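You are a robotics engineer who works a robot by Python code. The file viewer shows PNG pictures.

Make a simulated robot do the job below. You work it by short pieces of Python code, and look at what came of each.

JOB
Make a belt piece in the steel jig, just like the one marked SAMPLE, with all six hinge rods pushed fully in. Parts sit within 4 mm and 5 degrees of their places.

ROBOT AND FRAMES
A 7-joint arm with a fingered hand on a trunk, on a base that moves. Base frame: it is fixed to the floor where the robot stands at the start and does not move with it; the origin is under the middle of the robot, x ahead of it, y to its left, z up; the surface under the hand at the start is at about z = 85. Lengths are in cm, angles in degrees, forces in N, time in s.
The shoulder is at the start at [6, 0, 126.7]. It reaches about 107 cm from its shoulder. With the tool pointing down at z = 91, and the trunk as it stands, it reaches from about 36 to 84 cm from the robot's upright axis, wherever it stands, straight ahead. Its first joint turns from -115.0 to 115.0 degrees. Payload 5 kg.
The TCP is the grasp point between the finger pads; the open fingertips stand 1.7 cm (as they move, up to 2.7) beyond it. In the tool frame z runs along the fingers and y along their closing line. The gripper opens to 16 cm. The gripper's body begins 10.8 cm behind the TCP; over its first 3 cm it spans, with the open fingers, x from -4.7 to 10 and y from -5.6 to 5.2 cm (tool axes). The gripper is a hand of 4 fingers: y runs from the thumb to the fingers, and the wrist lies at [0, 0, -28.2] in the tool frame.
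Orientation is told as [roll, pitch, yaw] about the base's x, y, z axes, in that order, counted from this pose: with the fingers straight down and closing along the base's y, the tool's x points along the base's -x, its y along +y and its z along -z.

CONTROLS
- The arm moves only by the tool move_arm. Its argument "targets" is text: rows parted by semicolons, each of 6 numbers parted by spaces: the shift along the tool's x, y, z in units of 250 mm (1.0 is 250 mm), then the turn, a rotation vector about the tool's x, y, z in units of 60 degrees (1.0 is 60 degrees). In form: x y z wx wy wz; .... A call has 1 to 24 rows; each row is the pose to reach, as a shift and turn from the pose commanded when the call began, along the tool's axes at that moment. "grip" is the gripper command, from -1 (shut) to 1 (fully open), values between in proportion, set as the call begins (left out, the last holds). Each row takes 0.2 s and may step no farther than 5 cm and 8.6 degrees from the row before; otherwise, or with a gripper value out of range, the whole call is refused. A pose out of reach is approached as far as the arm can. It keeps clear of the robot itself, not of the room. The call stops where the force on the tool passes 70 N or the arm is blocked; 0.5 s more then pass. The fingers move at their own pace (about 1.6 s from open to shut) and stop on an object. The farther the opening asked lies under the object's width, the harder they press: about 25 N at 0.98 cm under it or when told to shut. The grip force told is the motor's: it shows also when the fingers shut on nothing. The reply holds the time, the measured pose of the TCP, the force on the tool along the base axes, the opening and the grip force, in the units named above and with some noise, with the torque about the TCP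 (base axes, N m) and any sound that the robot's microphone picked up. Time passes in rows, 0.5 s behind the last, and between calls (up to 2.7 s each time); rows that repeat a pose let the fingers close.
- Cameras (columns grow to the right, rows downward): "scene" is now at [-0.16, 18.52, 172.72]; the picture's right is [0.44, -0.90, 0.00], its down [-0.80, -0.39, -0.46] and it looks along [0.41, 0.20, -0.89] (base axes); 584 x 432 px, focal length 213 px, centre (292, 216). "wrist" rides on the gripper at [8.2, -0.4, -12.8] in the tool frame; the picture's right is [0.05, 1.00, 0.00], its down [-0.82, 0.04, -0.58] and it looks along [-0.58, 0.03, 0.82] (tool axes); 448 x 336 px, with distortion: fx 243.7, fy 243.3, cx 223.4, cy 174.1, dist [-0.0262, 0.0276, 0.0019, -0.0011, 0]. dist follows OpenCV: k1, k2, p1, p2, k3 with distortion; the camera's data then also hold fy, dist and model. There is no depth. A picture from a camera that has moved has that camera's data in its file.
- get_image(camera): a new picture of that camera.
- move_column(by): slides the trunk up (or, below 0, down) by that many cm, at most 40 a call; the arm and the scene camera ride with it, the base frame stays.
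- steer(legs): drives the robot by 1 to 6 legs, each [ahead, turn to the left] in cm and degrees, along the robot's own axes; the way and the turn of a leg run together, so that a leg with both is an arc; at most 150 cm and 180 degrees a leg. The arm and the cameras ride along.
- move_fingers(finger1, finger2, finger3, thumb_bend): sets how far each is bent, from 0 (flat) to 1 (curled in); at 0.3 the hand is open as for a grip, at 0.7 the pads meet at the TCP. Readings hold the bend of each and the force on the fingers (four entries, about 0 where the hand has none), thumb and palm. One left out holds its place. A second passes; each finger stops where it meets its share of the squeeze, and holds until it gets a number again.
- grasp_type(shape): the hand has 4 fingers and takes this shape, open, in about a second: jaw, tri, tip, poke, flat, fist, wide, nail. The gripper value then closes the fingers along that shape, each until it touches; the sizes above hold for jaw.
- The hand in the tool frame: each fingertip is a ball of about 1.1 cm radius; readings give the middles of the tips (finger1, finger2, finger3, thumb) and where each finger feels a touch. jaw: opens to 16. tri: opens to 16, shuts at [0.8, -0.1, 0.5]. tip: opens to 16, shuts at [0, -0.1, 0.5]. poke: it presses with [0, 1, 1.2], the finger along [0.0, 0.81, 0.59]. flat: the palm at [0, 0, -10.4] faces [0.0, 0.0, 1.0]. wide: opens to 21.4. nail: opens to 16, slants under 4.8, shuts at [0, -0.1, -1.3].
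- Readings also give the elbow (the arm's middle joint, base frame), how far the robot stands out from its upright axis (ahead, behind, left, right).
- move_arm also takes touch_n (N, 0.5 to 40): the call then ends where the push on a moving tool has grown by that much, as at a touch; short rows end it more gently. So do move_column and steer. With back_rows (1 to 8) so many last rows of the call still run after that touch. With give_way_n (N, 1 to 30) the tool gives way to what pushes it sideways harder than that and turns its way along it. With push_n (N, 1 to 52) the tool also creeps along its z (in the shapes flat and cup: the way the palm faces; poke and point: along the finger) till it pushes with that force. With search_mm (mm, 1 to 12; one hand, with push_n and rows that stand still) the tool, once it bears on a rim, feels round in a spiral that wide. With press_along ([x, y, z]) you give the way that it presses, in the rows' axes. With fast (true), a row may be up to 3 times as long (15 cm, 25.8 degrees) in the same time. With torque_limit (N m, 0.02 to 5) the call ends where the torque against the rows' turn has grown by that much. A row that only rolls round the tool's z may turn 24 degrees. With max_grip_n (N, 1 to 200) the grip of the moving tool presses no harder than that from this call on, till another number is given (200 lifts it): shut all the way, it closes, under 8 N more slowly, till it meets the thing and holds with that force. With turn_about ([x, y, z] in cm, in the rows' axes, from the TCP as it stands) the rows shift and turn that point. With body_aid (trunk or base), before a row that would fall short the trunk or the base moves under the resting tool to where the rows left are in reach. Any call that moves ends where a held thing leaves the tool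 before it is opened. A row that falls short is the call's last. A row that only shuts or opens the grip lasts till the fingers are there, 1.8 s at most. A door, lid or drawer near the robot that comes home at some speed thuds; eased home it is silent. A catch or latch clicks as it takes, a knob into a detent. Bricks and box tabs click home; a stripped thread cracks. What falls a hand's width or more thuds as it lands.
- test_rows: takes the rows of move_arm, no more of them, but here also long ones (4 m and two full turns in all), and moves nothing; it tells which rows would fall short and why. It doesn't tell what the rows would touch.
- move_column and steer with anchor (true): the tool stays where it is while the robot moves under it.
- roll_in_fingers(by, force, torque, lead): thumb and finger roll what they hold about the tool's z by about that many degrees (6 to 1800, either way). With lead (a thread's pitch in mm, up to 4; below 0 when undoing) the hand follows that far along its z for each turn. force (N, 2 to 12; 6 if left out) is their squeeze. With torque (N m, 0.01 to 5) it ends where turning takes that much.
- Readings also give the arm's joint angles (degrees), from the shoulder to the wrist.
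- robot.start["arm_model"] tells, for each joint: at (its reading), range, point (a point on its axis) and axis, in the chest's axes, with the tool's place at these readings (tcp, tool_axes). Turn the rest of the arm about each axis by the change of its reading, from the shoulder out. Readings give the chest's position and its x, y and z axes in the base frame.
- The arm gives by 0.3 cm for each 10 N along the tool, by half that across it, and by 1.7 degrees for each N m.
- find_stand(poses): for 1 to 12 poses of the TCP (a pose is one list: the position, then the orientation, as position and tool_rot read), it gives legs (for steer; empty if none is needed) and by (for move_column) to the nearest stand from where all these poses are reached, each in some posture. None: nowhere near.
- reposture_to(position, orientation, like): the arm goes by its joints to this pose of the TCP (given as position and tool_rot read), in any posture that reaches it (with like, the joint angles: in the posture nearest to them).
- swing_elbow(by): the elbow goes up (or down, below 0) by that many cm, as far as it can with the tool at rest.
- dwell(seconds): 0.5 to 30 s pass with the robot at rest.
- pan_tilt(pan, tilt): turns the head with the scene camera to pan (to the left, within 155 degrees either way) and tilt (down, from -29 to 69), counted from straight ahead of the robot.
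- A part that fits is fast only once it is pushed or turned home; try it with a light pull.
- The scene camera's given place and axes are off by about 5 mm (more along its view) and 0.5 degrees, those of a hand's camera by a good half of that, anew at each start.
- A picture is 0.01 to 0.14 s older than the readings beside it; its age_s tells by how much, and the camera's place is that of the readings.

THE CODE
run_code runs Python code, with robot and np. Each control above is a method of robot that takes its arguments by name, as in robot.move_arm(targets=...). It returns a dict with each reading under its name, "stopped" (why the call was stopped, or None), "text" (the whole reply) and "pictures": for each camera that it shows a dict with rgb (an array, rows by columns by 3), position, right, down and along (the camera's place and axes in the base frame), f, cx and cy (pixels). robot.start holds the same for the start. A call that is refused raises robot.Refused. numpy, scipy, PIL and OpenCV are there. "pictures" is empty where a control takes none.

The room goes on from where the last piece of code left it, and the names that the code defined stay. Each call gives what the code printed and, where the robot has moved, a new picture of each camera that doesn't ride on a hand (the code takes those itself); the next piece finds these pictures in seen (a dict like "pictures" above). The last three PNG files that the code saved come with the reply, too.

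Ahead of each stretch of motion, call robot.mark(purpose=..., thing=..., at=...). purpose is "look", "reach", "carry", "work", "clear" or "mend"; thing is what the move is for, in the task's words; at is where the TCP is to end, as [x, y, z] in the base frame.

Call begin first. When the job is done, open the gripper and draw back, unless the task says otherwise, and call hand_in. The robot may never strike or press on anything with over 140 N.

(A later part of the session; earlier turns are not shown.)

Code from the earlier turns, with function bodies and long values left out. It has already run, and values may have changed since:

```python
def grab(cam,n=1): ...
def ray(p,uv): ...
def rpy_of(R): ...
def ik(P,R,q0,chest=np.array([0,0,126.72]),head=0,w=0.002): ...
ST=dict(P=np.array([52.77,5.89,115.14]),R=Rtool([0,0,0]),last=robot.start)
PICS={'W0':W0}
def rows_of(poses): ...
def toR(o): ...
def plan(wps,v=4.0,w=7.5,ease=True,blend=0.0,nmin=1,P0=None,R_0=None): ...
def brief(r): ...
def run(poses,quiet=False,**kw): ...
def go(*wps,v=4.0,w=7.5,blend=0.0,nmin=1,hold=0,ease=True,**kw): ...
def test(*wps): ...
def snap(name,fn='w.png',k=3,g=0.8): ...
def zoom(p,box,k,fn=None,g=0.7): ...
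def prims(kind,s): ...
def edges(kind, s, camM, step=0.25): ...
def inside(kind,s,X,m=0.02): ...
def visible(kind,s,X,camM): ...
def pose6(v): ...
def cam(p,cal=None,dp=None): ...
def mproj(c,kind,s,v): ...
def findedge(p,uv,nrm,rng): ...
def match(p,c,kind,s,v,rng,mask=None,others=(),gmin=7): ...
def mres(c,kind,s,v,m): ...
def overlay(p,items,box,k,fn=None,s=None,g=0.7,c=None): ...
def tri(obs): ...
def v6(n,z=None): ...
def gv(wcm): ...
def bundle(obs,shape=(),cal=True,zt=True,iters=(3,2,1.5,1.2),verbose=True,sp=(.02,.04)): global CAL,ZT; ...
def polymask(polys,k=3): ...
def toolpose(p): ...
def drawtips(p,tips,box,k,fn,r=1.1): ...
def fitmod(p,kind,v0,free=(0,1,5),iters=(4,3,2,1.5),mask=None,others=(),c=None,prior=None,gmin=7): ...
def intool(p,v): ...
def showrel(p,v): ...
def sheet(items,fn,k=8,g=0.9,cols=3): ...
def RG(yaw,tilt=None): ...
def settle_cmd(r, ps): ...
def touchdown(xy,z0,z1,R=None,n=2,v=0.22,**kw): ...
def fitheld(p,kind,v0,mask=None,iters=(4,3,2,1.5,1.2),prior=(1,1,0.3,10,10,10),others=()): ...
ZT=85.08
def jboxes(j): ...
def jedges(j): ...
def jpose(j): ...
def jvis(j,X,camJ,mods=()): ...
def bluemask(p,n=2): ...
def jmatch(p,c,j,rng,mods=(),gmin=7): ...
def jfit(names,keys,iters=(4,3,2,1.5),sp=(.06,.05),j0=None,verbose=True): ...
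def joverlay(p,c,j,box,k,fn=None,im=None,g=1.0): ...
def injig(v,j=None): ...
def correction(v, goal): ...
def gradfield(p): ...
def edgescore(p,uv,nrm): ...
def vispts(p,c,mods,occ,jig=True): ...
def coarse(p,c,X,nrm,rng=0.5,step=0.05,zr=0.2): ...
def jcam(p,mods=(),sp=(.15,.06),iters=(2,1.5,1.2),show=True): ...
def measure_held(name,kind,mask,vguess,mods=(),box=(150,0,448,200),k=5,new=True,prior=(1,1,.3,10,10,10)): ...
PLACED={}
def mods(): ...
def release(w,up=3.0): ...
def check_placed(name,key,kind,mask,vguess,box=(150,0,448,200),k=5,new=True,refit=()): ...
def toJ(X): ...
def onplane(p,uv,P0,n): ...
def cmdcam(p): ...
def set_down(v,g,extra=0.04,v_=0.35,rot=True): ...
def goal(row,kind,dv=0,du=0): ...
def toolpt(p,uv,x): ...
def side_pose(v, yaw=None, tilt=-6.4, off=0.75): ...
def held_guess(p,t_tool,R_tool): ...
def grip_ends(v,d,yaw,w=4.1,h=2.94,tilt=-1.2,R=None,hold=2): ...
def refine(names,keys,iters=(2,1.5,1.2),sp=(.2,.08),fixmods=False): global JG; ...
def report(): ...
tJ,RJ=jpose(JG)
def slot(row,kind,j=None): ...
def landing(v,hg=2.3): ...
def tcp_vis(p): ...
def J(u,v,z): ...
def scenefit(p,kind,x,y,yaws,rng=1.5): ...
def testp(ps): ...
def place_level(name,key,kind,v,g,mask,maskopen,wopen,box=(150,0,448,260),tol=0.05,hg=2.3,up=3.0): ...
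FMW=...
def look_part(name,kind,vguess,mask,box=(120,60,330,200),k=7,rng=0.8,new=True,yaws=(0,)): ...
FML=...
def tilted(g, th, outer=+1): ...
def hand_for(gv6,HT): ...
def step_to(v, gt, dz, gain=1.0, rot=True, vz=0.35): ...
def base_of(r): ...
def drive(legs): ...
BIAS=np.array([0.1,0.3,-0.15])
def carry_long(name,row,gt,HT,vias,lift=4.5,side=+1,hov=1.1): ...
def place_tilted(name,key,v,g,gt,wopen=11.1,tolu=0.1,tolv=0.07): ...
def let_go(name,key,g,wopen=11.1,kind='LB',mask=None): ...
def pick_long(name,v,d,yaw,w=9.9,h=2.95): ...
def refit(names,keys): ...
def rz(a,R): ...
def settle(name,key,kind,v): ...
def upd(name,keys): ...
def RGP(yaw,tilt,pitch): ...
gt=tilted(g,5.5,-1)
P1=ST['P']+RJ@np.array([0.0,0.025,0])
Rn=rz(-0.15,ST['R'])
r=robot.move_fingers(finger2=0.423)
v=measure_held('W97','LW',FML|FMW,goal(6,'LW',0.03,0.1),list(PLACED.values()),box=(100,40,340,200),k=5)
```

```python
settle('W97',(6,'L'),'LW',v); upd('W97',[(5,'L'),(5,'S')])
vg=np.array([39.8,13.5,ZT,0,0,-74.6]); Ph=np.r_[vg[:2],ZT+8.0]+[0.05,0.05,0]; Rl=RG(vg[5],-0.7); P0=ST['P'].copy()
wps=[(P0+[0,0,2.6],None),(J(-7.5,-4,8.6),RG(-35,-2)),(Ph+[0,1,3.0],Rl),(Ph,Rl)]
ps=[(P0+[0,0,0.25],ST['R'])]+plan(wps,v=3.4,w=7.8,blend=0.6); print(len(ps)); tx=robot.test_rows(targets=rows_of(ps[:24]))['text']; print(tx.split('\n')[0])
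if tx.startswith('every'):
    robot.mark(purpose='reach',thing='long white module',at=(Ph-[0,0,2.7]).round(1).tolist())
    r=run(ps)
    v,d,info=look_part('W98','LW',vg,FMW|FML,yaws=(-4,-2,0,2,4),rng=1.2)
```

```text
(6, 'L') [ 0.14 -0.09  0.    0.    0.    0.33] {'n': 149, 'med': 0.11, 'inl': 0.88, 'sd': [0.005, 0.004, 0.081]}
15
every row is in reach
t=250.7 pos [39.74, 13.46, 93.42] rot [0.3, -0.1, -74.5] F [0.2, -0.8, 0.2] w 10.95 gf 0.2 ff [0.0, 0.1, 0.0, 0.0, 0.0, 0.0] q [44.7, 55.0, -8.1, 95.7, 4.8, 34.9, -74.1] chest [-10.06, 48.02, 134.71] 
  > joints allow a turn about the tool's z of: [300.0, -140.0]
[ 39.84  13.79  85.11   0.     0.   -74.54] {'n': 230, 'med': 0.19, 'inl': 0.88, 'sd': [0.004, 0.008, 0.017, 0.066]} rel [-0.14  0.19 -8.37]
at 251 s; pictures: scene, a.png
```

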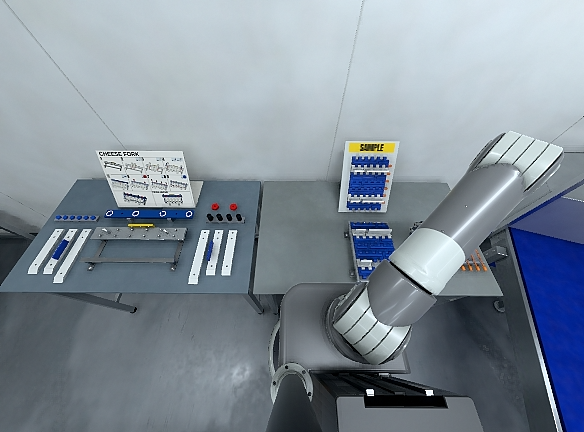

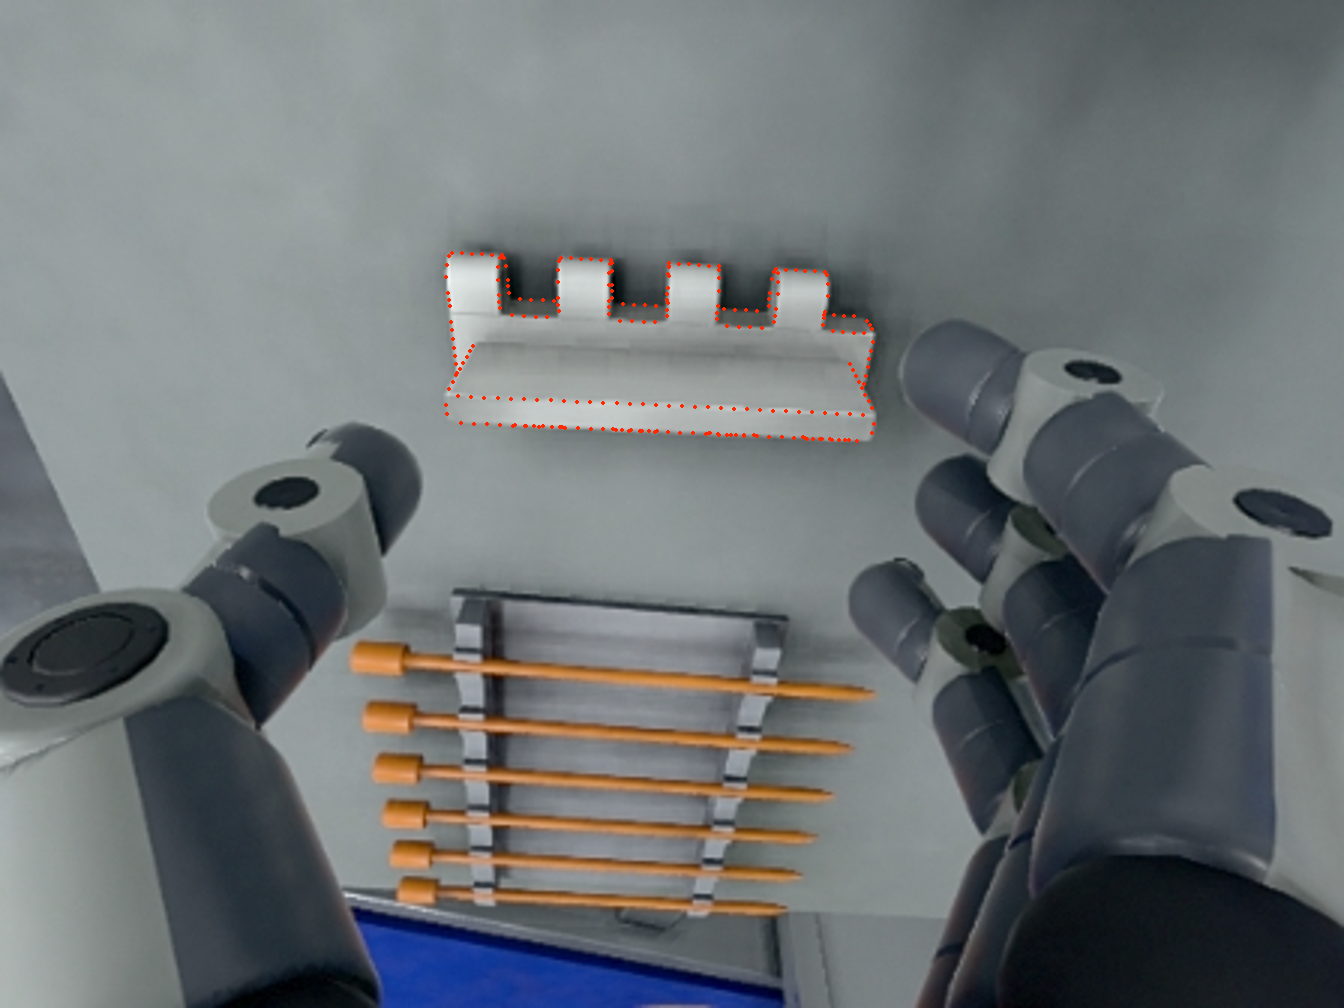

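```python
Rg=RG(v[5],-0.7); tg=ST['P']+d+[0,0,5.36]
robot.mark(purpose='reach',thing='long white module',at=tg.round(1).tolist())
r=go((tg+[0,0,1.8],Rg),(tg,Rg),v=0.9,w=4,grip=gv(11.8))
v1,d1,info=look_part('W99','LW',v,FMW,rng=0.4); p=PICS['W99']; showrel(p,v1)
t_,R_=intool(p,v1); off=t_+R_@[0,0,4.78]; print('flight at grip height, tool frame',off.round(2),r['fingertips'])
```

```text
t=252.2 pos [39.86, 13.71, 90.61] rot [0.3, -0.1, -74.4] F [0.0, -0.4, -0.8] w 11.61 gf 0.0 ff [0.0, 0.0, 0.0, 0.0, 0.0, 0.0] q [45.2, 58.4, -7.3, 94.6, 5.8, 32.0, -73.4] chest [-10.05, 48.01, 134.71] 
  > joints allow a turn about the tool's z of: [300.0, -140.0]
[ 39.98  13.68  85.06   0.     0.   -74.57] {'n': 210, 'med': 0.2, 'inl': 0.85, 'sd': [0.004, 0.007, 0.013, 0.067]} rel [-0.04  0.01 -5.4 ]
in tool: pos [ 0.039 -0.073  5.402] axis y_mod [-0.0027  1.      0.0066] z_mod [-0.0033  0.0066 -1.    ]
flight at grip height, tool frame [ 0.02 -0.04  0.62] [[2.98, 6.94, 0.59], [0.05, 6.95, 0.66], [-3.0, 6.85, 0.7], [-0.03, -7.06, 0.45]]
at 252 s; pictures: scene, a.png
```

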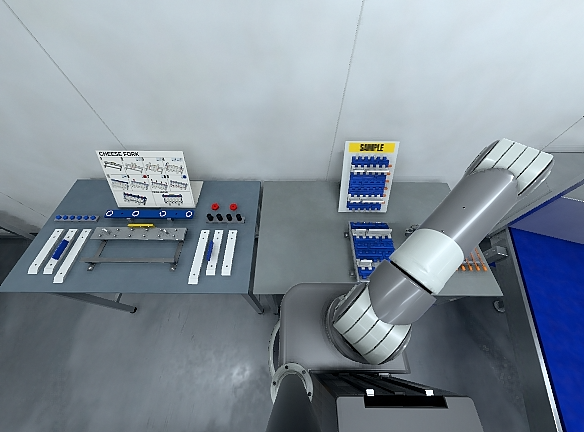

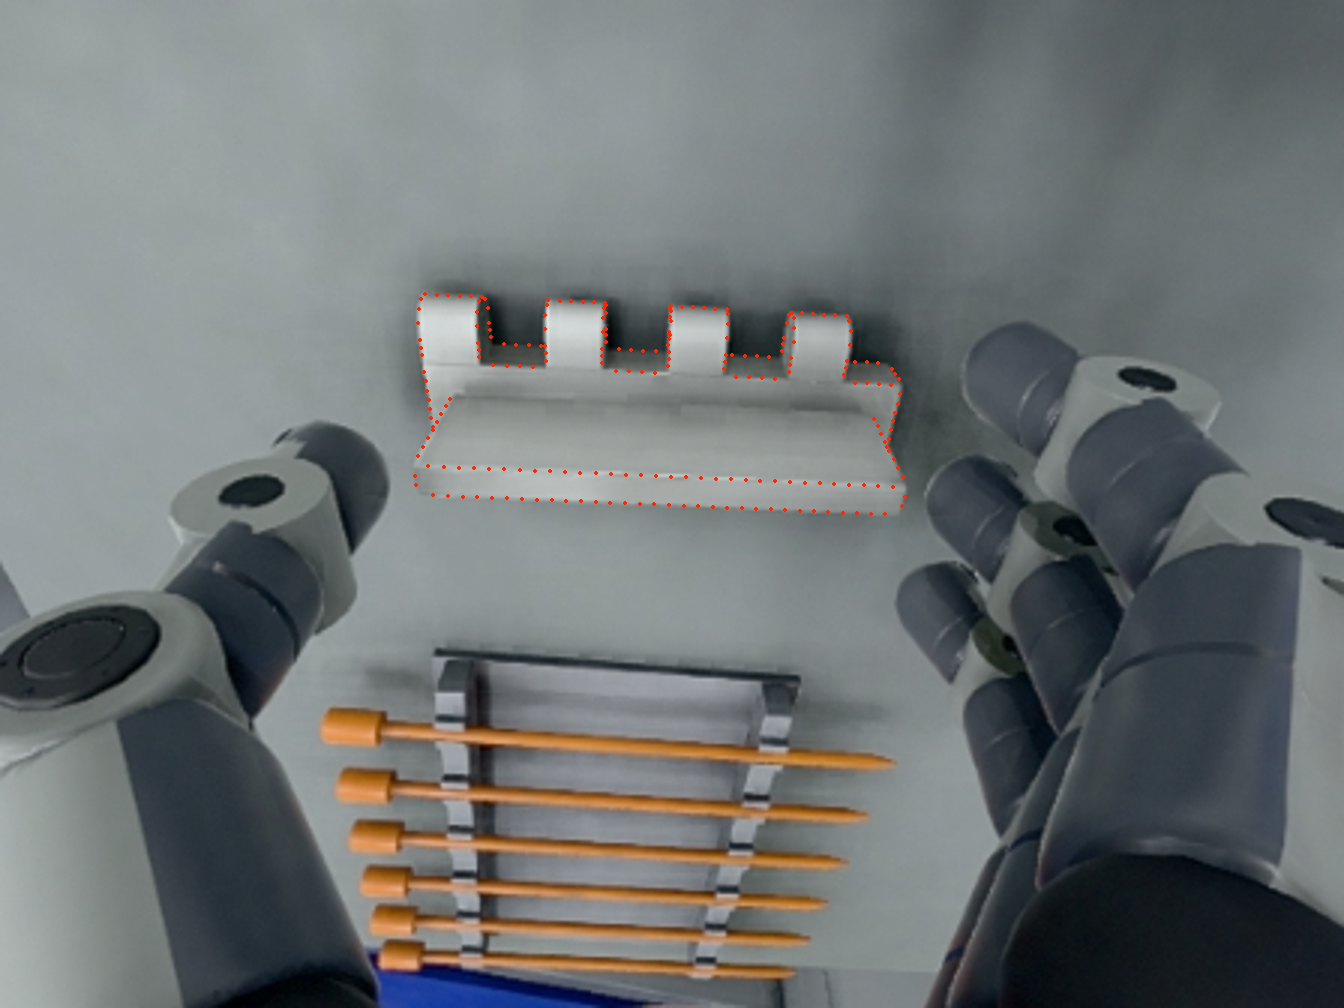

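```python
r=run([(ST['P']-[0,0,0.05],ST['R'])]*2,grip=gv(9.9),max_grip_n=12)
p=snap('W100',None); p['mask']=FML
X,nrm=vispts(p,cam(p),[('LW',v1)],[],jig=False); dd,sc=coarse(p,cam(p),X,nrm,rng=0.4,zr=0.1); v0=v1.copy(); v0[:3]+=dd
vh,info=fitmod(p,'LW',v0,free=range(6),prior=(1,1,.3,10,10,10)); print(vh.round(2),info); showrel(p,vh)
HT=intool(p,vh); HT=(HT[0]-[0,0.22,0],HT[1]); ff=r['finger forces']; ok=(ff[1]>1.5 and ff[4]>1.5 and info['inl']>0.7 and abs(vh[3])<3 and abs(vh[4])<4)
g=goal(2,'LW',dv=0.0,du=0.13); g[5]-=0.5; gt=tilted(g,5.5,-1)
if ok:
    hov=1.9
    Ph,Rh=hand_for(gt,HT); Ph=Ph+BIAS-[0,0.1,0]; P0=ST['P'].copy(); print(toJ(Ph),rpy_of(Rh))
    wps=[(P0+[0,0,4.0],None),(J(-12.5,-9.5,9.6),RG(-50,-2)),(Ph+RJ@np.array([0.3,-3.5,4.3]),RG(3,-5.5)),(Ph+RJ@np.array([0,-0.3,3.5]),Rh),(Ph+[0,0,hov],Rh)]
    ps=plan(wps,v=2.8,w=7,blend=0.6); print(len(ps)); tx=robot.test_rows(targets=rows_of(ps[:24]))['text']; print(tx.split('\n')[0])
    if tx.startswith('every'):
        robot.mark(purpose='carry',thing='long white module to row 2 of the jig',at=Ph.round(1).tolist())
        r=run(ps)
        v=measure_held('W101','LW',FML,gt+[0,0,hov,0,0,0],list(PLACED.values()),box=(0,0,448,336),k=3); PICS['W101']['keys']=list(PLACED)
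        print('error',(injig(v)-injig(gt)).round(2)); showrel(PICS['W101'],v); refit(['W101'],[(1,'L'),(1,'S'),(3,'L'),(3,'S')])
```

```text
t=253.5 pos [39.87, 13.7, 90.59] rot [0.3, -0.1, -74.4] F [0.1, 0.1, 0.9] w 9.66 gf 6.5 ff [0.0, 6.8, 0.1, 0.0, 6.7, 0.0] q [45.2, 58.4, -7.3, 94.6, 5.8, 32.0, -73.4] chest [-10.05, 48.0, 134.7] 
  > touch: [-, [0.07, 5.57, 0.67], -, [-0.02, -5.25, 0.37]]
  > joints allow a turn about the tool's z of: [300.0, -140.0]
[ 40.1   13.71  85.12   0.18  -0.69 -74.36] {'n': 198, 'med': 0.19, 'inl': 0.85, 'sd': [0.006, 0.008, 0.017, 0.219, 0.147, 0.121]}
in tool: pos [0.044 0.056 5.318] axis y_mod [9.0e-04 1.0e+00 3.5e-03] z_mod [ 0.0086  0.0035 -1.    ]
[-18.64517993   6.5125319    5.72790036] [ 5.70273573  0.49314592 11.17602495]
16
every row is in reach
t=257.2 pos [27.5, 29.58, 97.82] rot [5.6, 0.9, 11.4] F [-0.9, 0.4, -0.8] w 9.78 gf 0.8 ff [0.1, 2.4, 0.0, 0.0, 2.4, 0.0] q [58.5, 37.8, 13.4, 129.2, -20.8, 22.1, -128.0] chest [-10.06, 48.03, 134.71] 
  > touch: [-, [0.02, 5.2, 0.58], -, [0.02, -5.44, 0.46]]
  > joints allow a turn about the tool's z of: [360.0, -80.0]
  cam shift (base) [-0.05 -0.14 -0.06] coarse [-0.05 -0.15 -0.1 ] 0.62 sd [0.016 0.013 0.007] n [183, 33, 107, 61, 134, 263, 67, 63, 127, 21, 192, 75, 38, 156]
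[27.36 29.8  92.57  5.08 -0.32 10.91] {'n': 201, 'med': 0.2, 'inl': 0.88, 'sd': [0.008, 0.005, 0.016, 0.195, 0.146, 0.109]} 
  jig: [-18.86   6.68   2.52   5.08  -0.32  -0.77]
error [ 0.01 -0.02  1.95 -0.42 -0.32 -0.27]
in tool: pos [ 0.065 -0.369  5.41 ] axis y_mod [-0.0068  0.9999  0.0098] z_mod [ 0.0182  0.01   -0.9998]
(1, 'L') [([0.18, 0.1, 0.01], 265)]
(1, 'S') [([0.16, 0.02, -0.14], 134)]
(3, 'L') [([0.15, 0.01, -0.35], 66)]
(3, 'S') [([0.07, -0.03, 0.24], 64)]
at 257 s; pictures: scene, a.png
```

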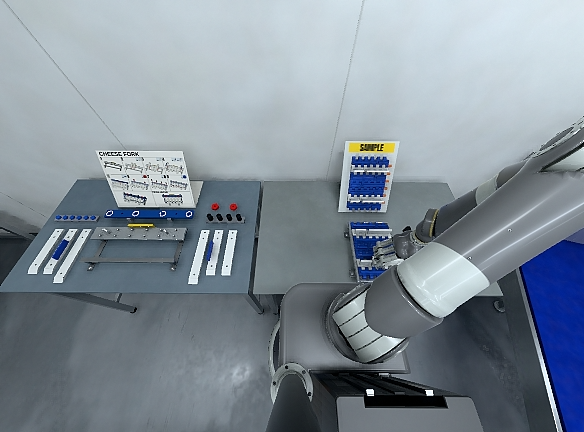

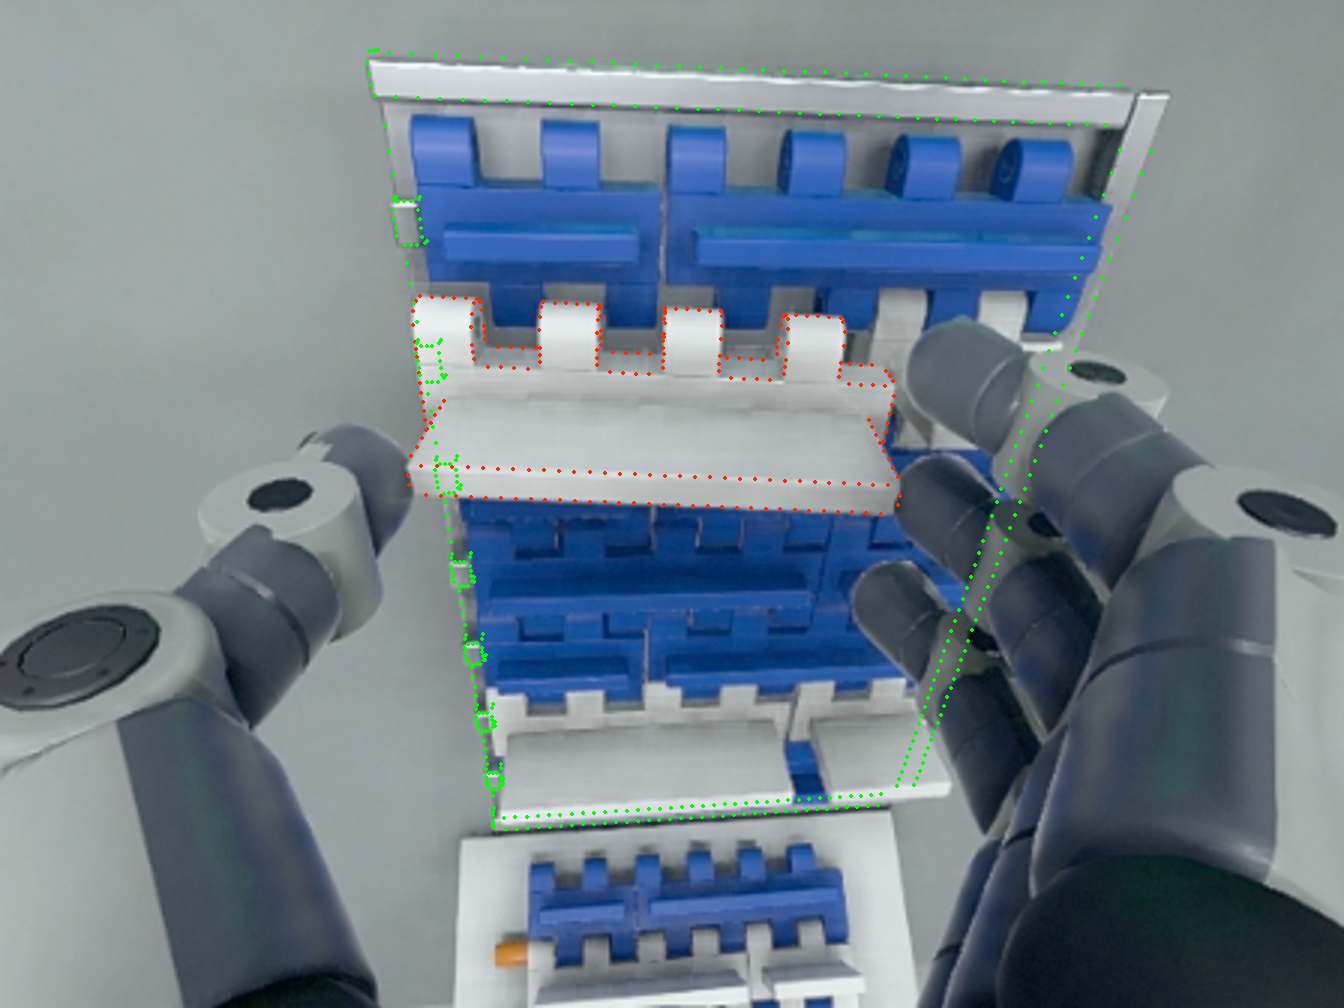

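```python
P1=ST['P']+RJ@np.array([-0.02,0.02,0]); Rn=rz(0.1,ST['R'])
r=run([(P1-[0,0,z],Rn) for z in (0.2,0.55,0.9,1.2)])
v=measure_held('W102','LW',FML,gt+[0,0,0.75,0,0,0],list(PLACED.values()),box=(100,40,340,200),k=5); PICS['W102']['keys']=list(PLACED)
print('error',(injig(v)-injig(gt)).round(2)); showrel(PICS['W102'],v); refit(['W102'],[(1,'L'),(1,'S'),(3,'L'),(3,'S')])
```

```text
t=258.2 pos [27.66, 29.5, 96.75] rot [5.6, 0.9, 11.2] F [-0.2, -0.6, -0.2] w 9.78 gf 0.4 ff [0.0, 2.5, 0.0, 0.0, 2.3, 0.0] q [57.9, 39.5, 12.7, 128.7, -21.0, 20.7, -127.2] chest [-10.04, 47.99, 134.71] 
  > touch: [-, [0.03, 5.25, 0.58], -, [-0.01, -5.52, 0.4]]
  > joints allow a turn about the tool's z of: [360.0, -80.0]
  cam shift (base) [ 0.07 -0.18 -0.03] coarse [ 0.05 -0.2  -0.1 ] 0.61 sd [0.015 0.013 0.007] n [189, 8, 101, 68, 129, 252, 76, 23, 129, 14, 185, 79, 22, 155]
[27.39 29.75 91.45  5.2  -0.26 10.92] {'n': 201, 'med': 0.19, 'inl': 0.87, 'sd': [0.008, 0.005, 0.016, 0.199, 0.143, 0.108]} 
  jig: [-18.83   6.62   1.4    5.2   -0.26  -0.76]
error [ 0.04 -0.08  0.83 -0.3  -0.26 -0.26]
in tool: pos [-0.031 -0.418  5.374] axis y_mod [-0.0055  0.9999  0.0093] z_mod [ 0.0168  0.0094 -0.9998]
(1, 'L') [([0.18, 0.1, 0.09], 258)]
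(1, 'S') [([0.16, 0.03, 0.09], 127)]
(3, 'L') [([0.16, 0.04, -0.08], 77)]
(3, 'S') [([0.07, -0.06, 1.06], 72)]
at 258 s; pictures: scene, a.png
```

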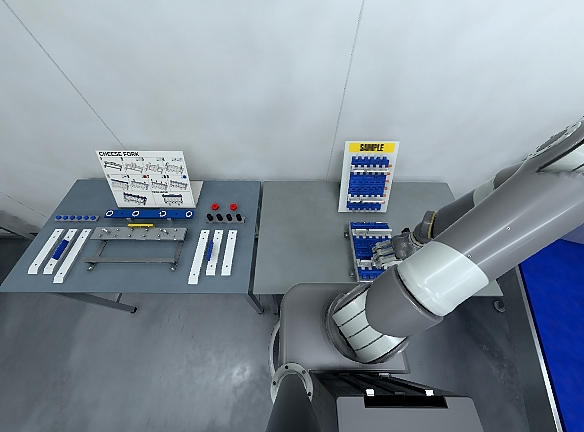

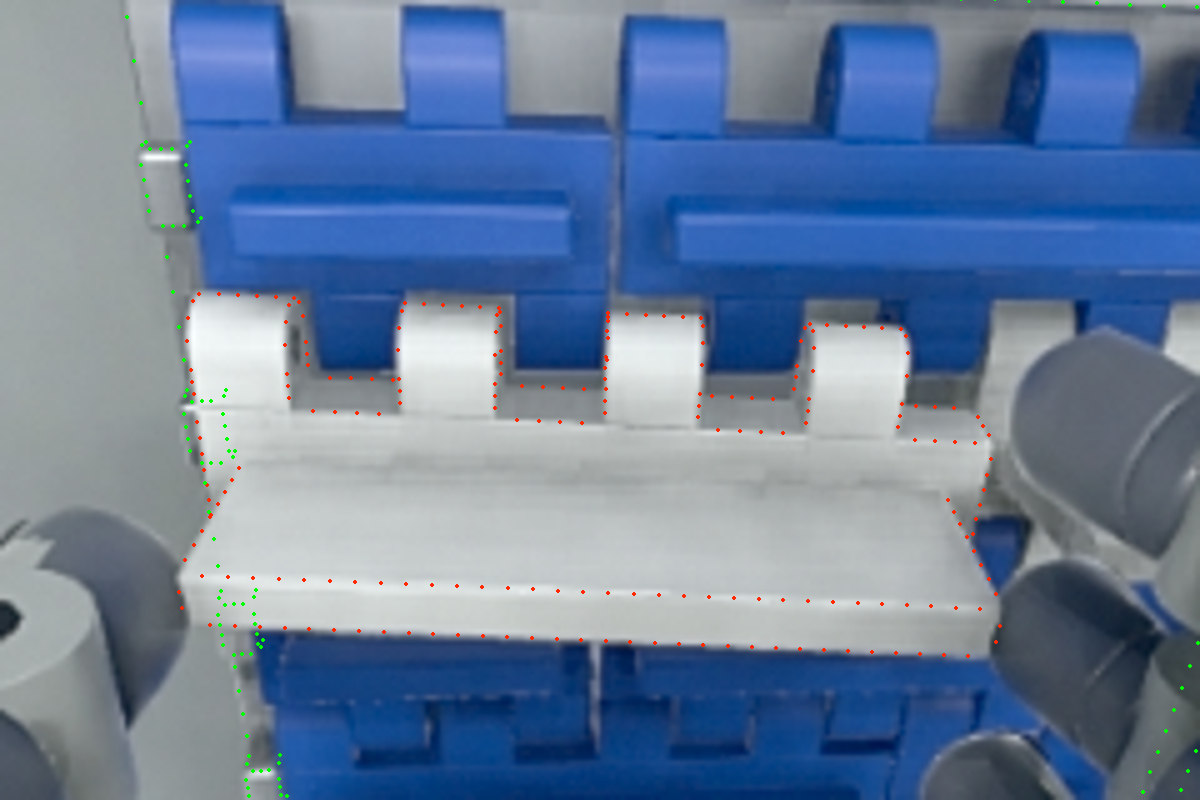

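```python
P0=ST['P'].copy(); dd=RJ@np.array([-0.03,0.17,0]); Rn=rz(0.5,ST['R'])
r=run([(P0+dd*0.8-[0,0,0.02],Rn),(P0+dd-[0,0,0.1],Rn),(P0+dd-[0,0,0.45],Rn),(P0+dd-[0,0,0.75],Rn)]); print(r['bend'],r['fingertips'])
g=goal(2,'LW',dv=0.09,du=0.13); gt=tilted(g,5.2,-1)
v=measure_held('W103','LW',FML,gt+[0,0,0.08,0,0,0],list(PLACED.values()),box=(100,40,340,200),k=5); PICS['W103']['keys']=list(PLACED)
print('error',(injig(v)-injig(gt)).round(2)); showrel(PICS['W103'],v); refit(['W103'],[(1,'L'),(1,'S'),(3,'L'),(3,'S')])
```

```text
t=259.5 pos [27.46, 29.76, 96.19] rot [5.6, 0.8, 11.8] F [0.6, -0.3, -0.7] w 9.78 gf 0.5 ff [0.1, 2.3, 0.0, 0.0, 2.4, 0.0] q [57.2, 40.4, 12.2, 128.7, -21.3, 19.5, -126.7] chest [-10.07, 48.01, 134.71] 
  > touch: [-, [-0.01, 5.2, 0.57], -, [0.08, -5.42, 0.4]]
  > joints allow a turn about the tool's z of: [360.0, -80.0]
[0.47, 0.45, 0.46, 0.45] [[2.97, 5.73, 0.62], [-0.01, 6.04, 0.64], [-3.02, 5.79, 0.56], [0.06, -6.58, 0.4]]
  cam shift (base) [-0.02 -0.16 -0.02] coarse [ 0.   -0.15 -0.1 ] 0.59 sd [0.014 0.013 0.006] n [158, 6, 101, 69, 126, 241, 69, 16, 135, 12, 188, 84, 19, 156]
[27.27 29.97 90.79  5.11  0.49 11.46] {'n': 178, 'med': 0.19, 'inl': 0.87, 'sd': [0.01, 0.007, 0.017, 0.227, 0.183, 0.132]} 
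  jig: [-18.91   6.86   0.74   5.11   0.49  -0.23]
error [-0.04  0.06  0.2  -0.09  0.49 -0.23]
in tool: pos [ 0.096 -0.37   5.366] axis y_mod [-0.0073  0.9999  0.0077] z_mod [ 0.0048  0.0078 -1.    ]
(1, 'L') [([0.18, 0.09, -0.03], 247)]
(1, 'S') [([0.16, 0.04, 0.01], 130)]
(3, 'L') [([0.2, 0.05, -0.73], 69)]
(3, 'S') [([0.1, 0.01, -0.06], 75)]
at 259 s; pictures: scene, a.png
```

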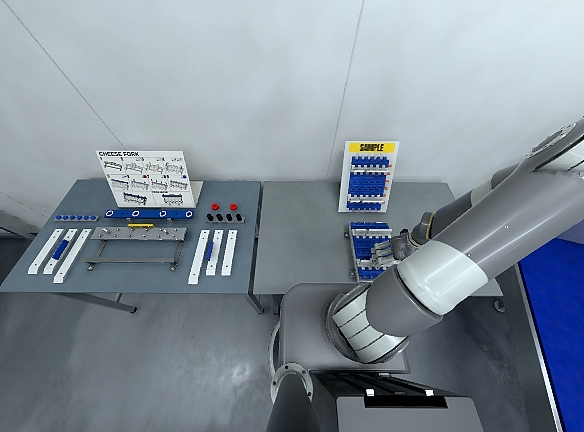

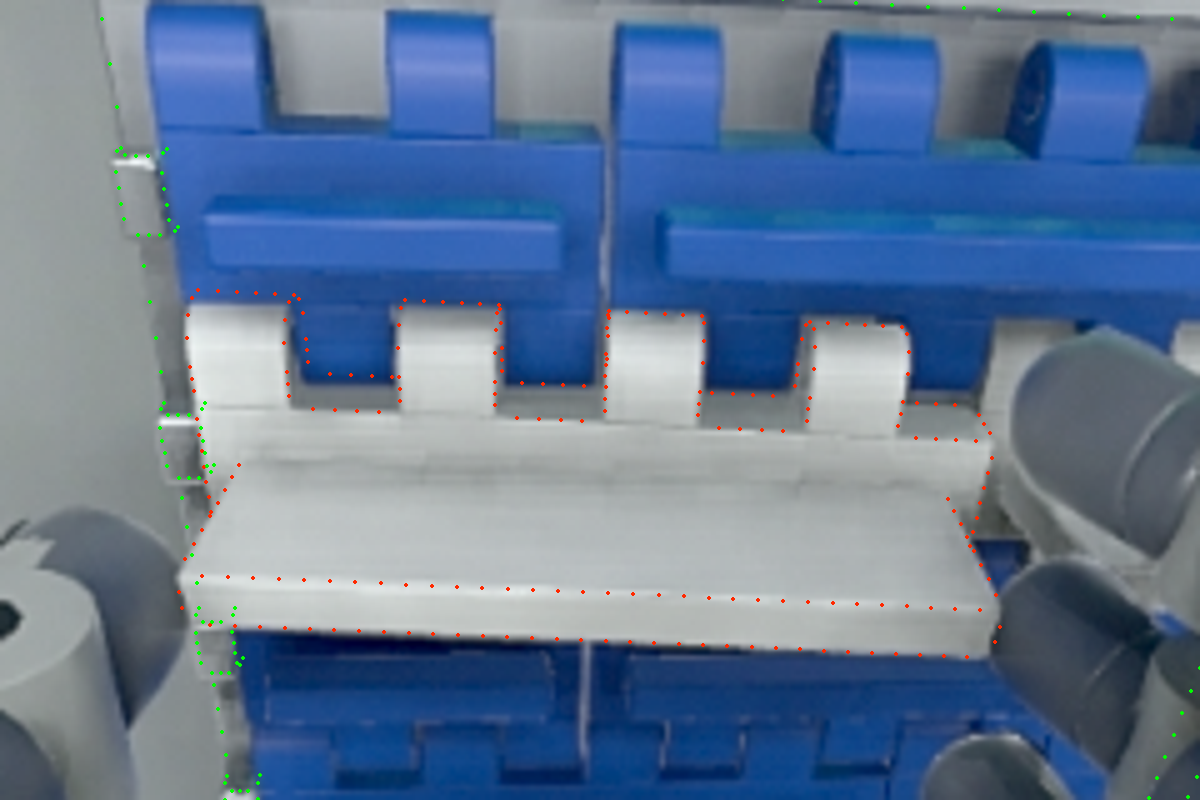

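```python
robot.mark(purpose='clear',thing='long white module in row 2',at=(ST['P']+[0,0,3]).round(1).tolist())
r=robot.move_fingers(finger2=0.438); ST['last']=r; brief(r); print(r['fingertips'])
v=measure_held('W104','LW',FML|FMW,goal(2,'LW',0.08,0.14),list(PLACED.values()),box=(0,0,448,336),k=3); print((injig(v)-injig(slot(2,'LW'))).round(2)); refit(['W104'],[(1,'L'),(1,'S'),(3,'L'),(3,'S'),(2,'S')])
```

```text
t=260.3 pos [27.46, 29.76, 96.21] rot [5.7, 0.8, 11.8] F [-0.2, 0.0, 0.7] w 11.19 gf 0.1 ff [0.0, 0.1, 0.0, 0.0, 0.1, 0.1] q [57.3, 40.4, 12.2, 128.7, -21.3, 19.5, -126.7] chest [-10.06, 48.01, 134.71] 
  > mean force: [-0.01, 0.28, -0.64]
[[2.97, 5.73, 0.62], [0.04, 6.55, 0.67], [-3.02, 5.79, 0.56], [0.06, -6.58, 0.4]]
  cam shift (base) [-0.02 -0.17 -0.02] coarse [ 0.   -0.15 -0.1 ] 0.61 sd [0.014 0.013 0.006] n [171, 6, 102, 89, 133, 240, 102, 17, 135, 13, 191, 85, 21, 156]
[27.3  29.92 90.1  -0.32 -0.4  11.1 ] {'n': 154, 'med': 0.19, 'inl': 0.9, 'sd': [0.014, 0.008, 0.018, 0.233, 0.219, 0.143]} 
  jig: [-18.88   6.81   0.05  -0.32  -0.4   -0.58]
[ 0.12  0.08  0.05 -0.32 -0.4  -0.58]
(1, 'L') [([0.18, 0.09, -0.1], 243)]
(1, 'S') [([0.16, 0.03, -0.3], 135)]
(3, 'L') [([0.18, 0.04, -0.53], 104)]
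(3, 'S') [([0.07, 0.0, 0.11], 89)]
(2, 'S') [([0.21, 0.1, 0.09], 21)]
at 260 s; pictures: scene, a.png
```

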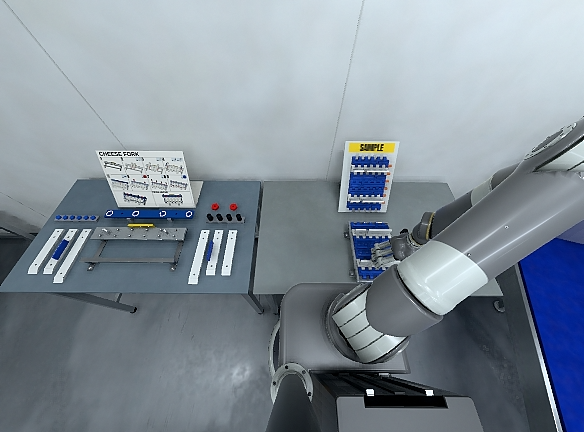

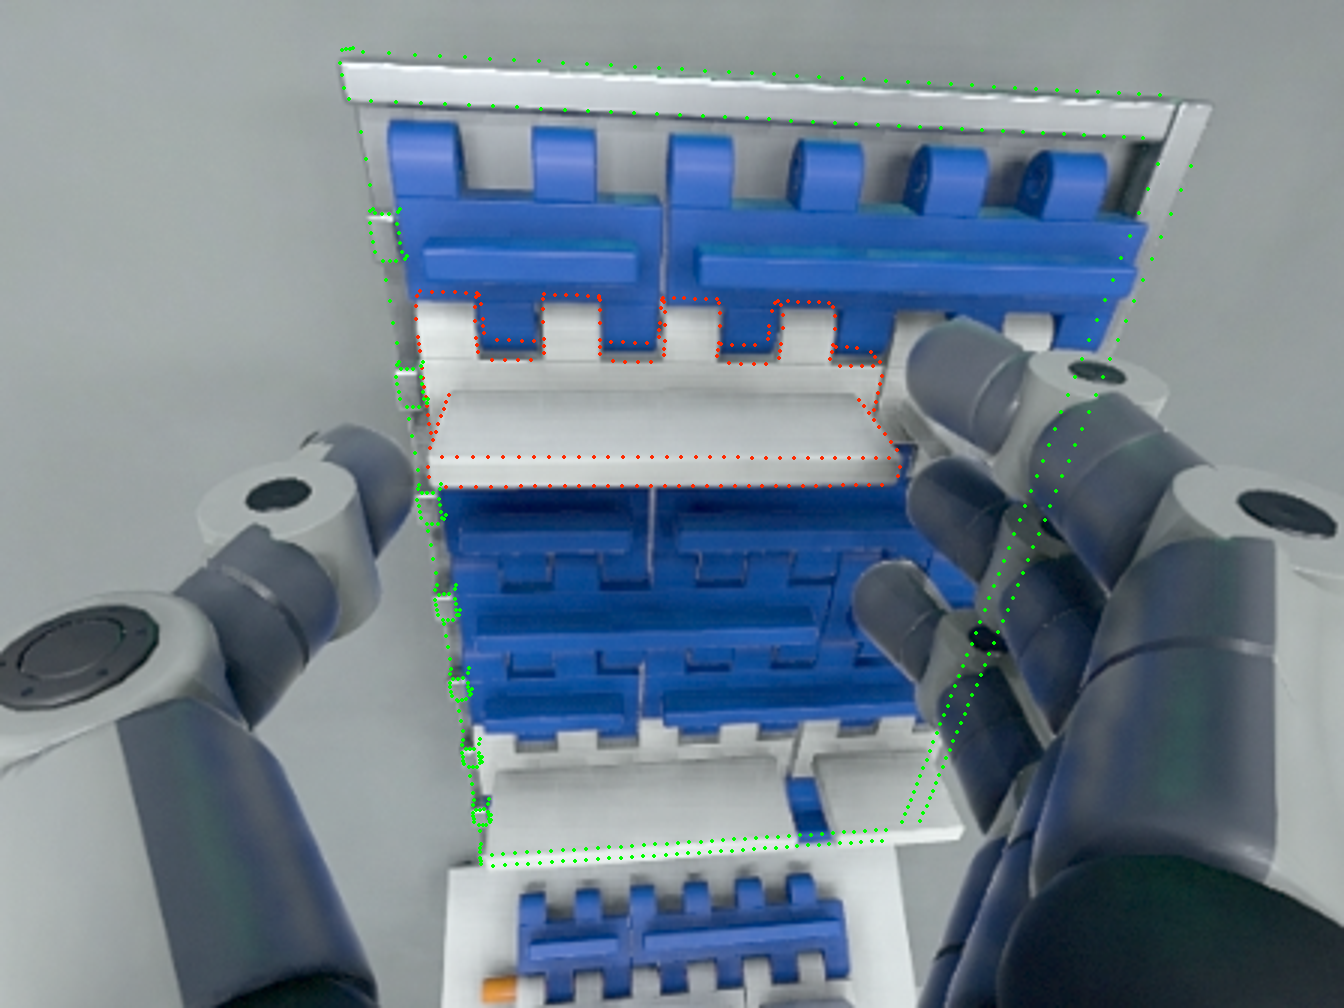

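```python
settle('W104',(2,'L'),'LW',v); upd('W104',[(1,'L'),(1,'S'),(3,'L'),(3,'S')]); report()
zoom(PICS['W99'],(100,205,310,335),7,'a.png',g=0.9); zoom(PICS['W98'],(100,185,310,315),7,'b.png',g=0.9)
s=grab('scene',3); PICS['SB_rods']=s; zoom(s,(400,215,520,295),10,'c.png',g=0.9)
```

```text
(2, 'L') [ 0.11  0.09  0.    0.    0.   -0.42] {'n': 157, 'med': 0.21, 'inl': 0.9, 'sd': [0.005, 0.004, 0.074]}
  (1, 'L') du 0.18 dv 0.09 yaw -0.10
  (1, 'S') du 0.16 dv 0.03 yaw -0.30
  (2, 'L') du 0.11 dv 0.09 yaw -0.42
  (2, 'S') du 0.18 dv 0.10 yaw -0.29
  (3, 'L') du 0.18 dv 0.04 yaw -0.56
  (3, 'S') du 0.07 dv 0.00 yaw 0.04
  (4, 'L') du 0.09 dv 0.04 yaw -0.30
  (4, 'S') du 0.06 dv 0.02 yaw -0.41
  (5, 'L') du 0.10 dv -0.06 yaw -0.08
  (5, 'S') du 0.06 dv -0.07 yaw 0.33
  (6, 'L') du 0.14 dv -0.09 yaw 0.33
  (6, 'S') du 0.15 dv 0.03 yaw -0.25
  (7, 'L') du 0.11 dv 0.03 yaw -0.15
  (7, 'S') du 0.13 dv -0.01 yaw 0.22
at 260 s; pictures: a.png, b.png, c.png
```

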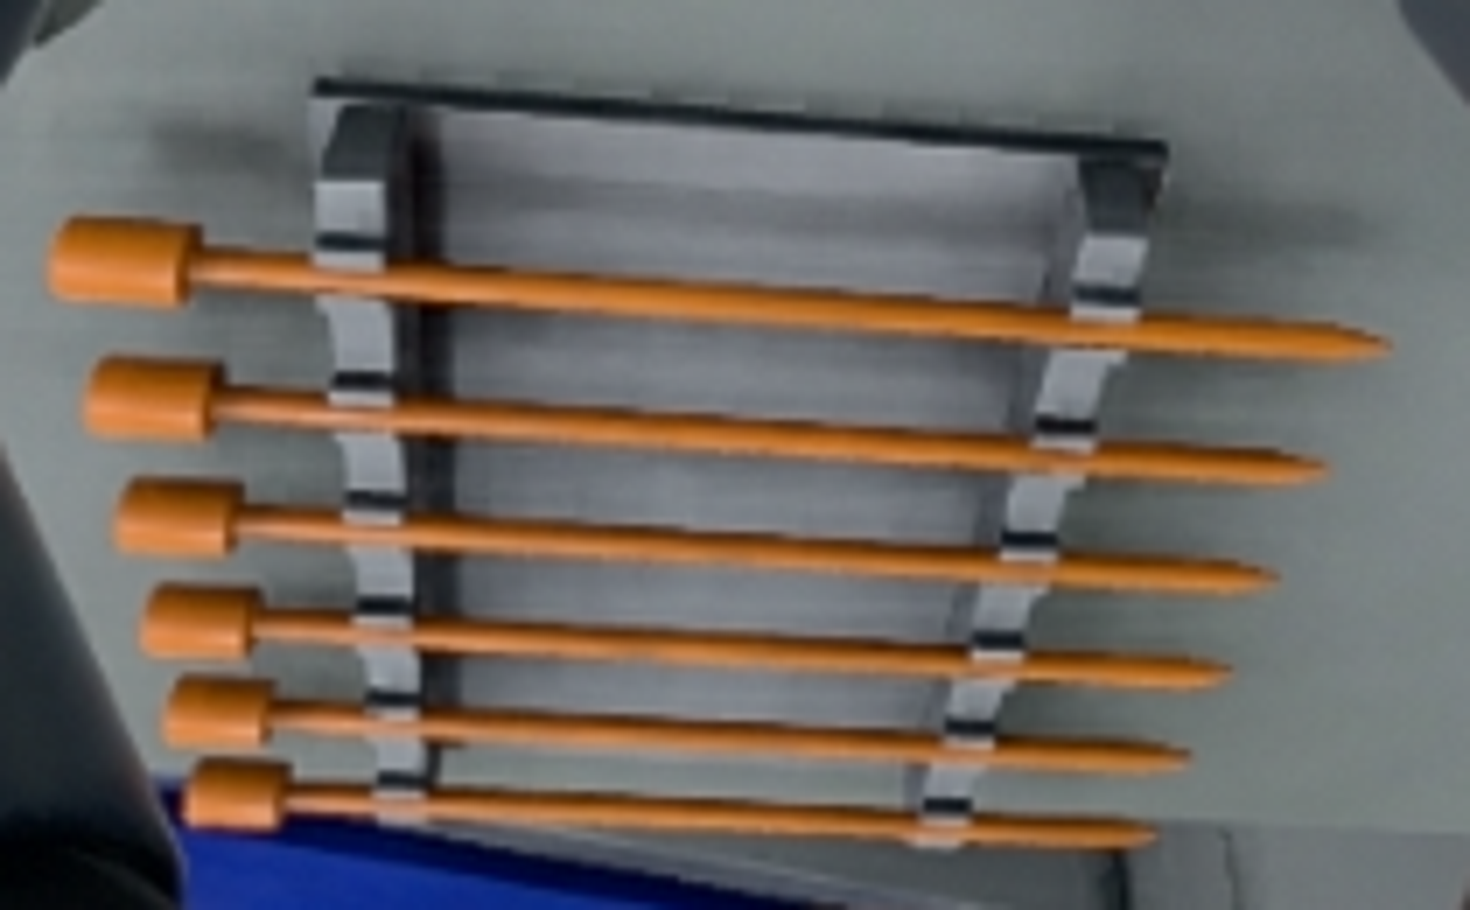

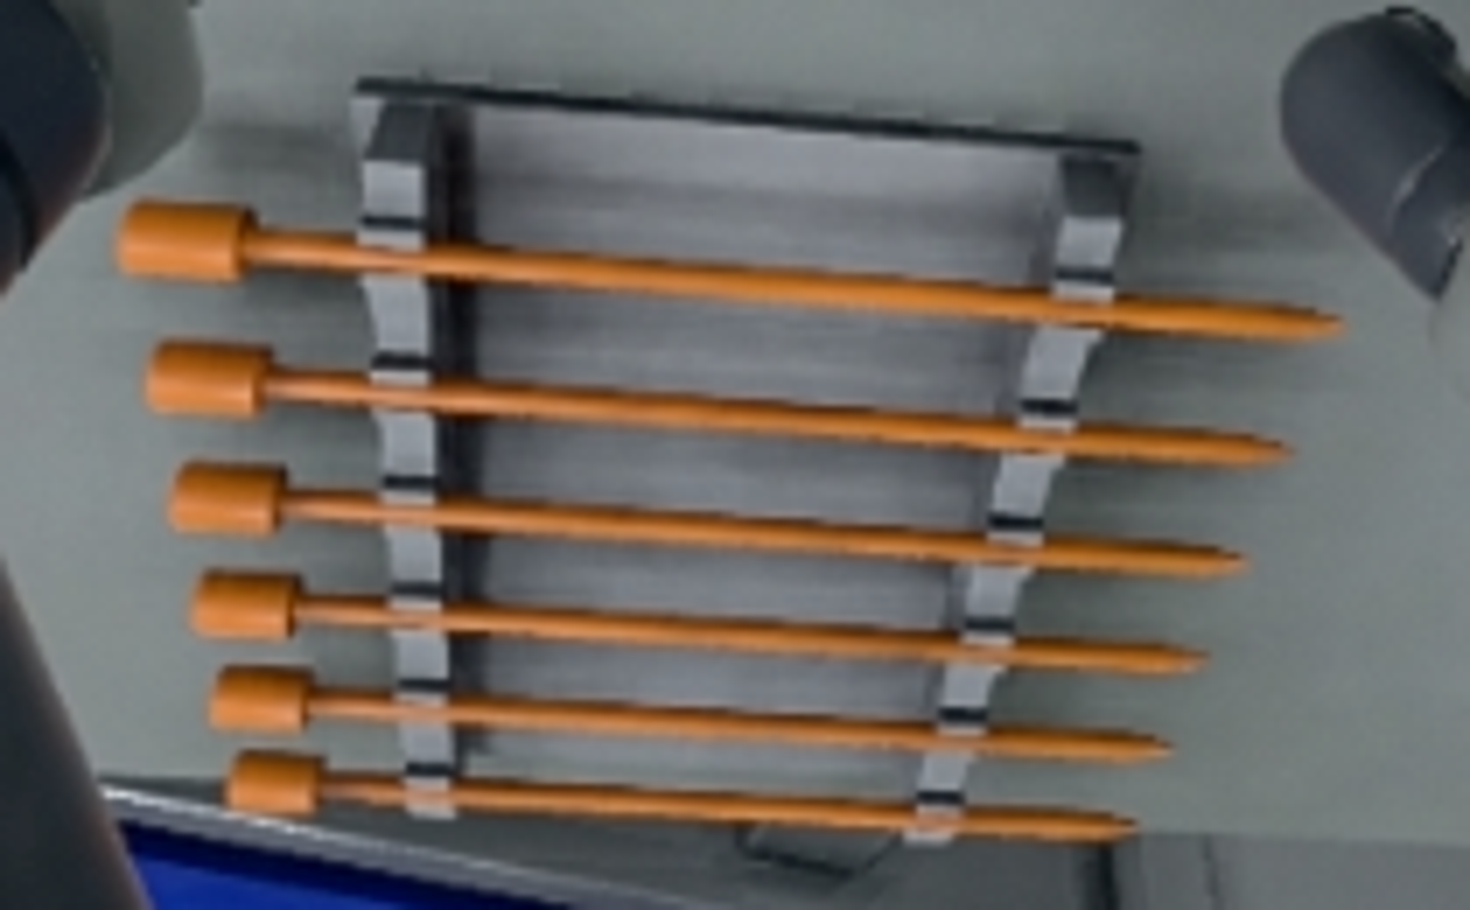

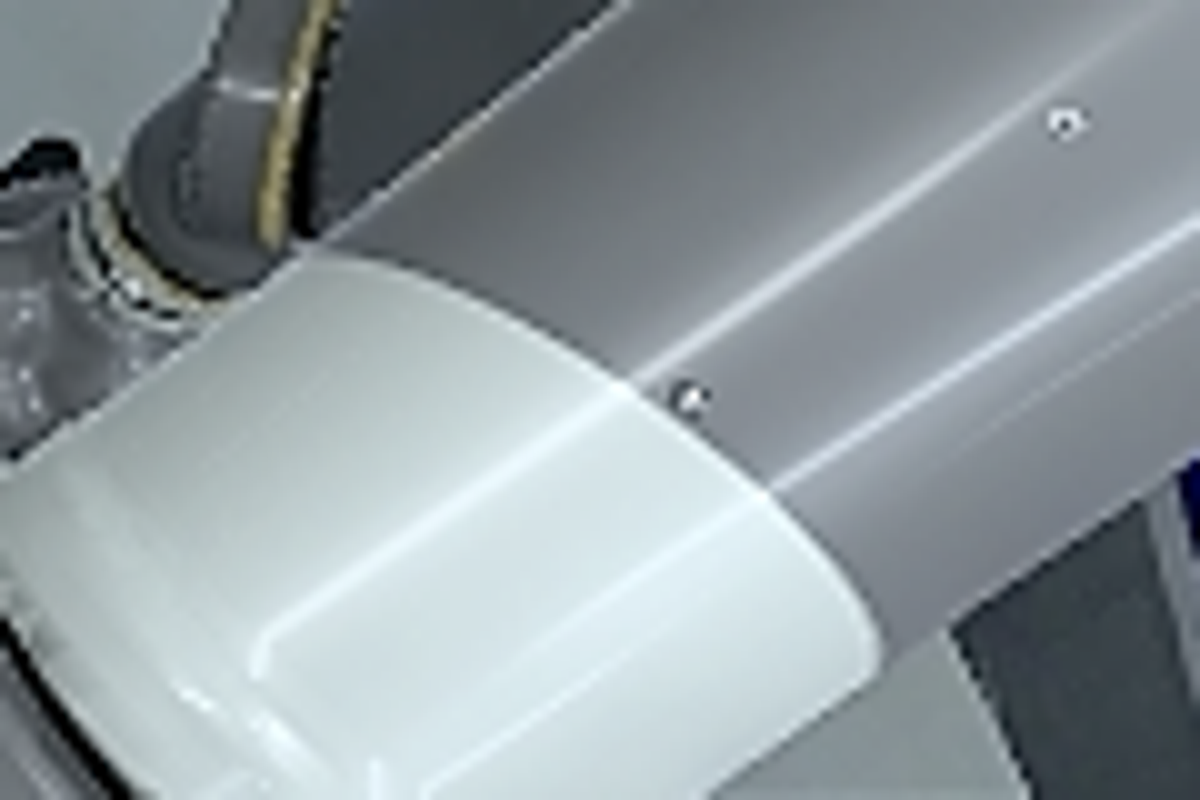

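```python
def orange(p):
    if 'og' not in p:
        a=p['rgb'].astype(float); p['og']=a[...,0]-a[...,2]
    return p['og']
def shiftcam(p,dvec):
    c=dict(cam(p)); c['position']=c['position']+dvec; return c
cA=shiftcam(PICS['W98'],np.array([39.9,13.72,85.08])-[39.84,13.79,85.11]); cB=shiftcam(PICS['W99'],np.array([39.9,13.72,85.08])-[39.98,13.68,85.06])
def tri2(obs):
    A=np.zeros((3,3));b=np.zeros(3)
    for c,uv in obs:
        d=ray(c,uv); d=d/np.linalg.norm(d); M=np.eye(3)-np.outer(d,d); A+=M; b+=M@c['position']
    return np.linalg.solve(A,b)
pa=lambda X,Y:(100+X/7-.5,185+Y/7-.5); pb=lambda X,Y:(100+X/7-.5,205+Y/7-.5)
tA=[(1346,325),(1294,452),(1250,564),(1211,661),(1174,748),(1141,827)]; tB=[(1393,346),(1333,468),(1281,577),(1234,675),(1194,759),(1159,835)]
for a,b in zip(tA,tB): print('tip',toJ(tri2([(cA,pa(*a)),(cB,pb(*b))])).round(2))
for nm,a,b in [('rail1 top near-left',(364,160),(316,181)),('rail1 top near-right',(424,162),(384,183)),('rail2 top nl',(1064,217),(1085,236)),('rail2 top nr',(1122,220),(1147,239)),('plate nl',(357,80),(313,80)),('plate nr',(1140,143),(1168,144))]:
    print(nm,toJ(tri2([(cA,pa(*a)),(cB,pb(*b))])).round(2))
p=PICS['W85']
for nm,uv,x in [('thumb DIP',(387,492),1.4),('thumb PIP',(157,630),1.6),('f1 DIP',(1012,362),4.15),('f2 DIP',(960,510),1.15),('f1 PIP',(1215,493),4.25)]: print(nm,toolpt(p,(uv[0]/3,uv[1]/3),x))
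print(p['rd']['fingertips'])
zoom(p,(0,90,448,336),3,'a.png',g=0.6); zoom(PICS['W79'],(60,90,400,300),4,'b.png',g=0.6)
```

```text
tip [ -0.29 -23.53  -2.5 ]
tip [-2.000e-02 -2.737e+01 -2.950e+00]
tip [  0.12 -31.01  -3.13]
tip [ -0.06 -33.8   -2.78]
tip [ -0.05 -37.1   -2.79]
tip [-4.000e-02 -4.038e+01 -2.770e+00]
rail1 top near-left [-15.96 -21.62  -2.49]
rail1 top near-right [-15.07 -21.61  -2.53]
rail2 top nl [ -5.26 -21.89  -2.78]
rail2 top nr [ -4.35 -21.87  -2.79]
plate nl [-16.65 -22.17  -4.85]
plate nr [ -3.73 -22.03  -4.8 ]
thumb DIP [ 1.4 -4.9 -2.1]
thumb PIP [ 1.6 -6.6 -5.9]
f1 DIP [ 4.2  5.6 -1.6]
f2 DIP [ 1.2  5.6 -1.5]
f1 PIP [ 4.2  6.4 -5.6]
[[3.01, 4.04, 0.54], [0.04, 3.97, 0.62], [-2.92, 4.0, 0.66], [-0.09, -4.22, 0.39]]
at 260 s; pictures: a.png, b.png
```

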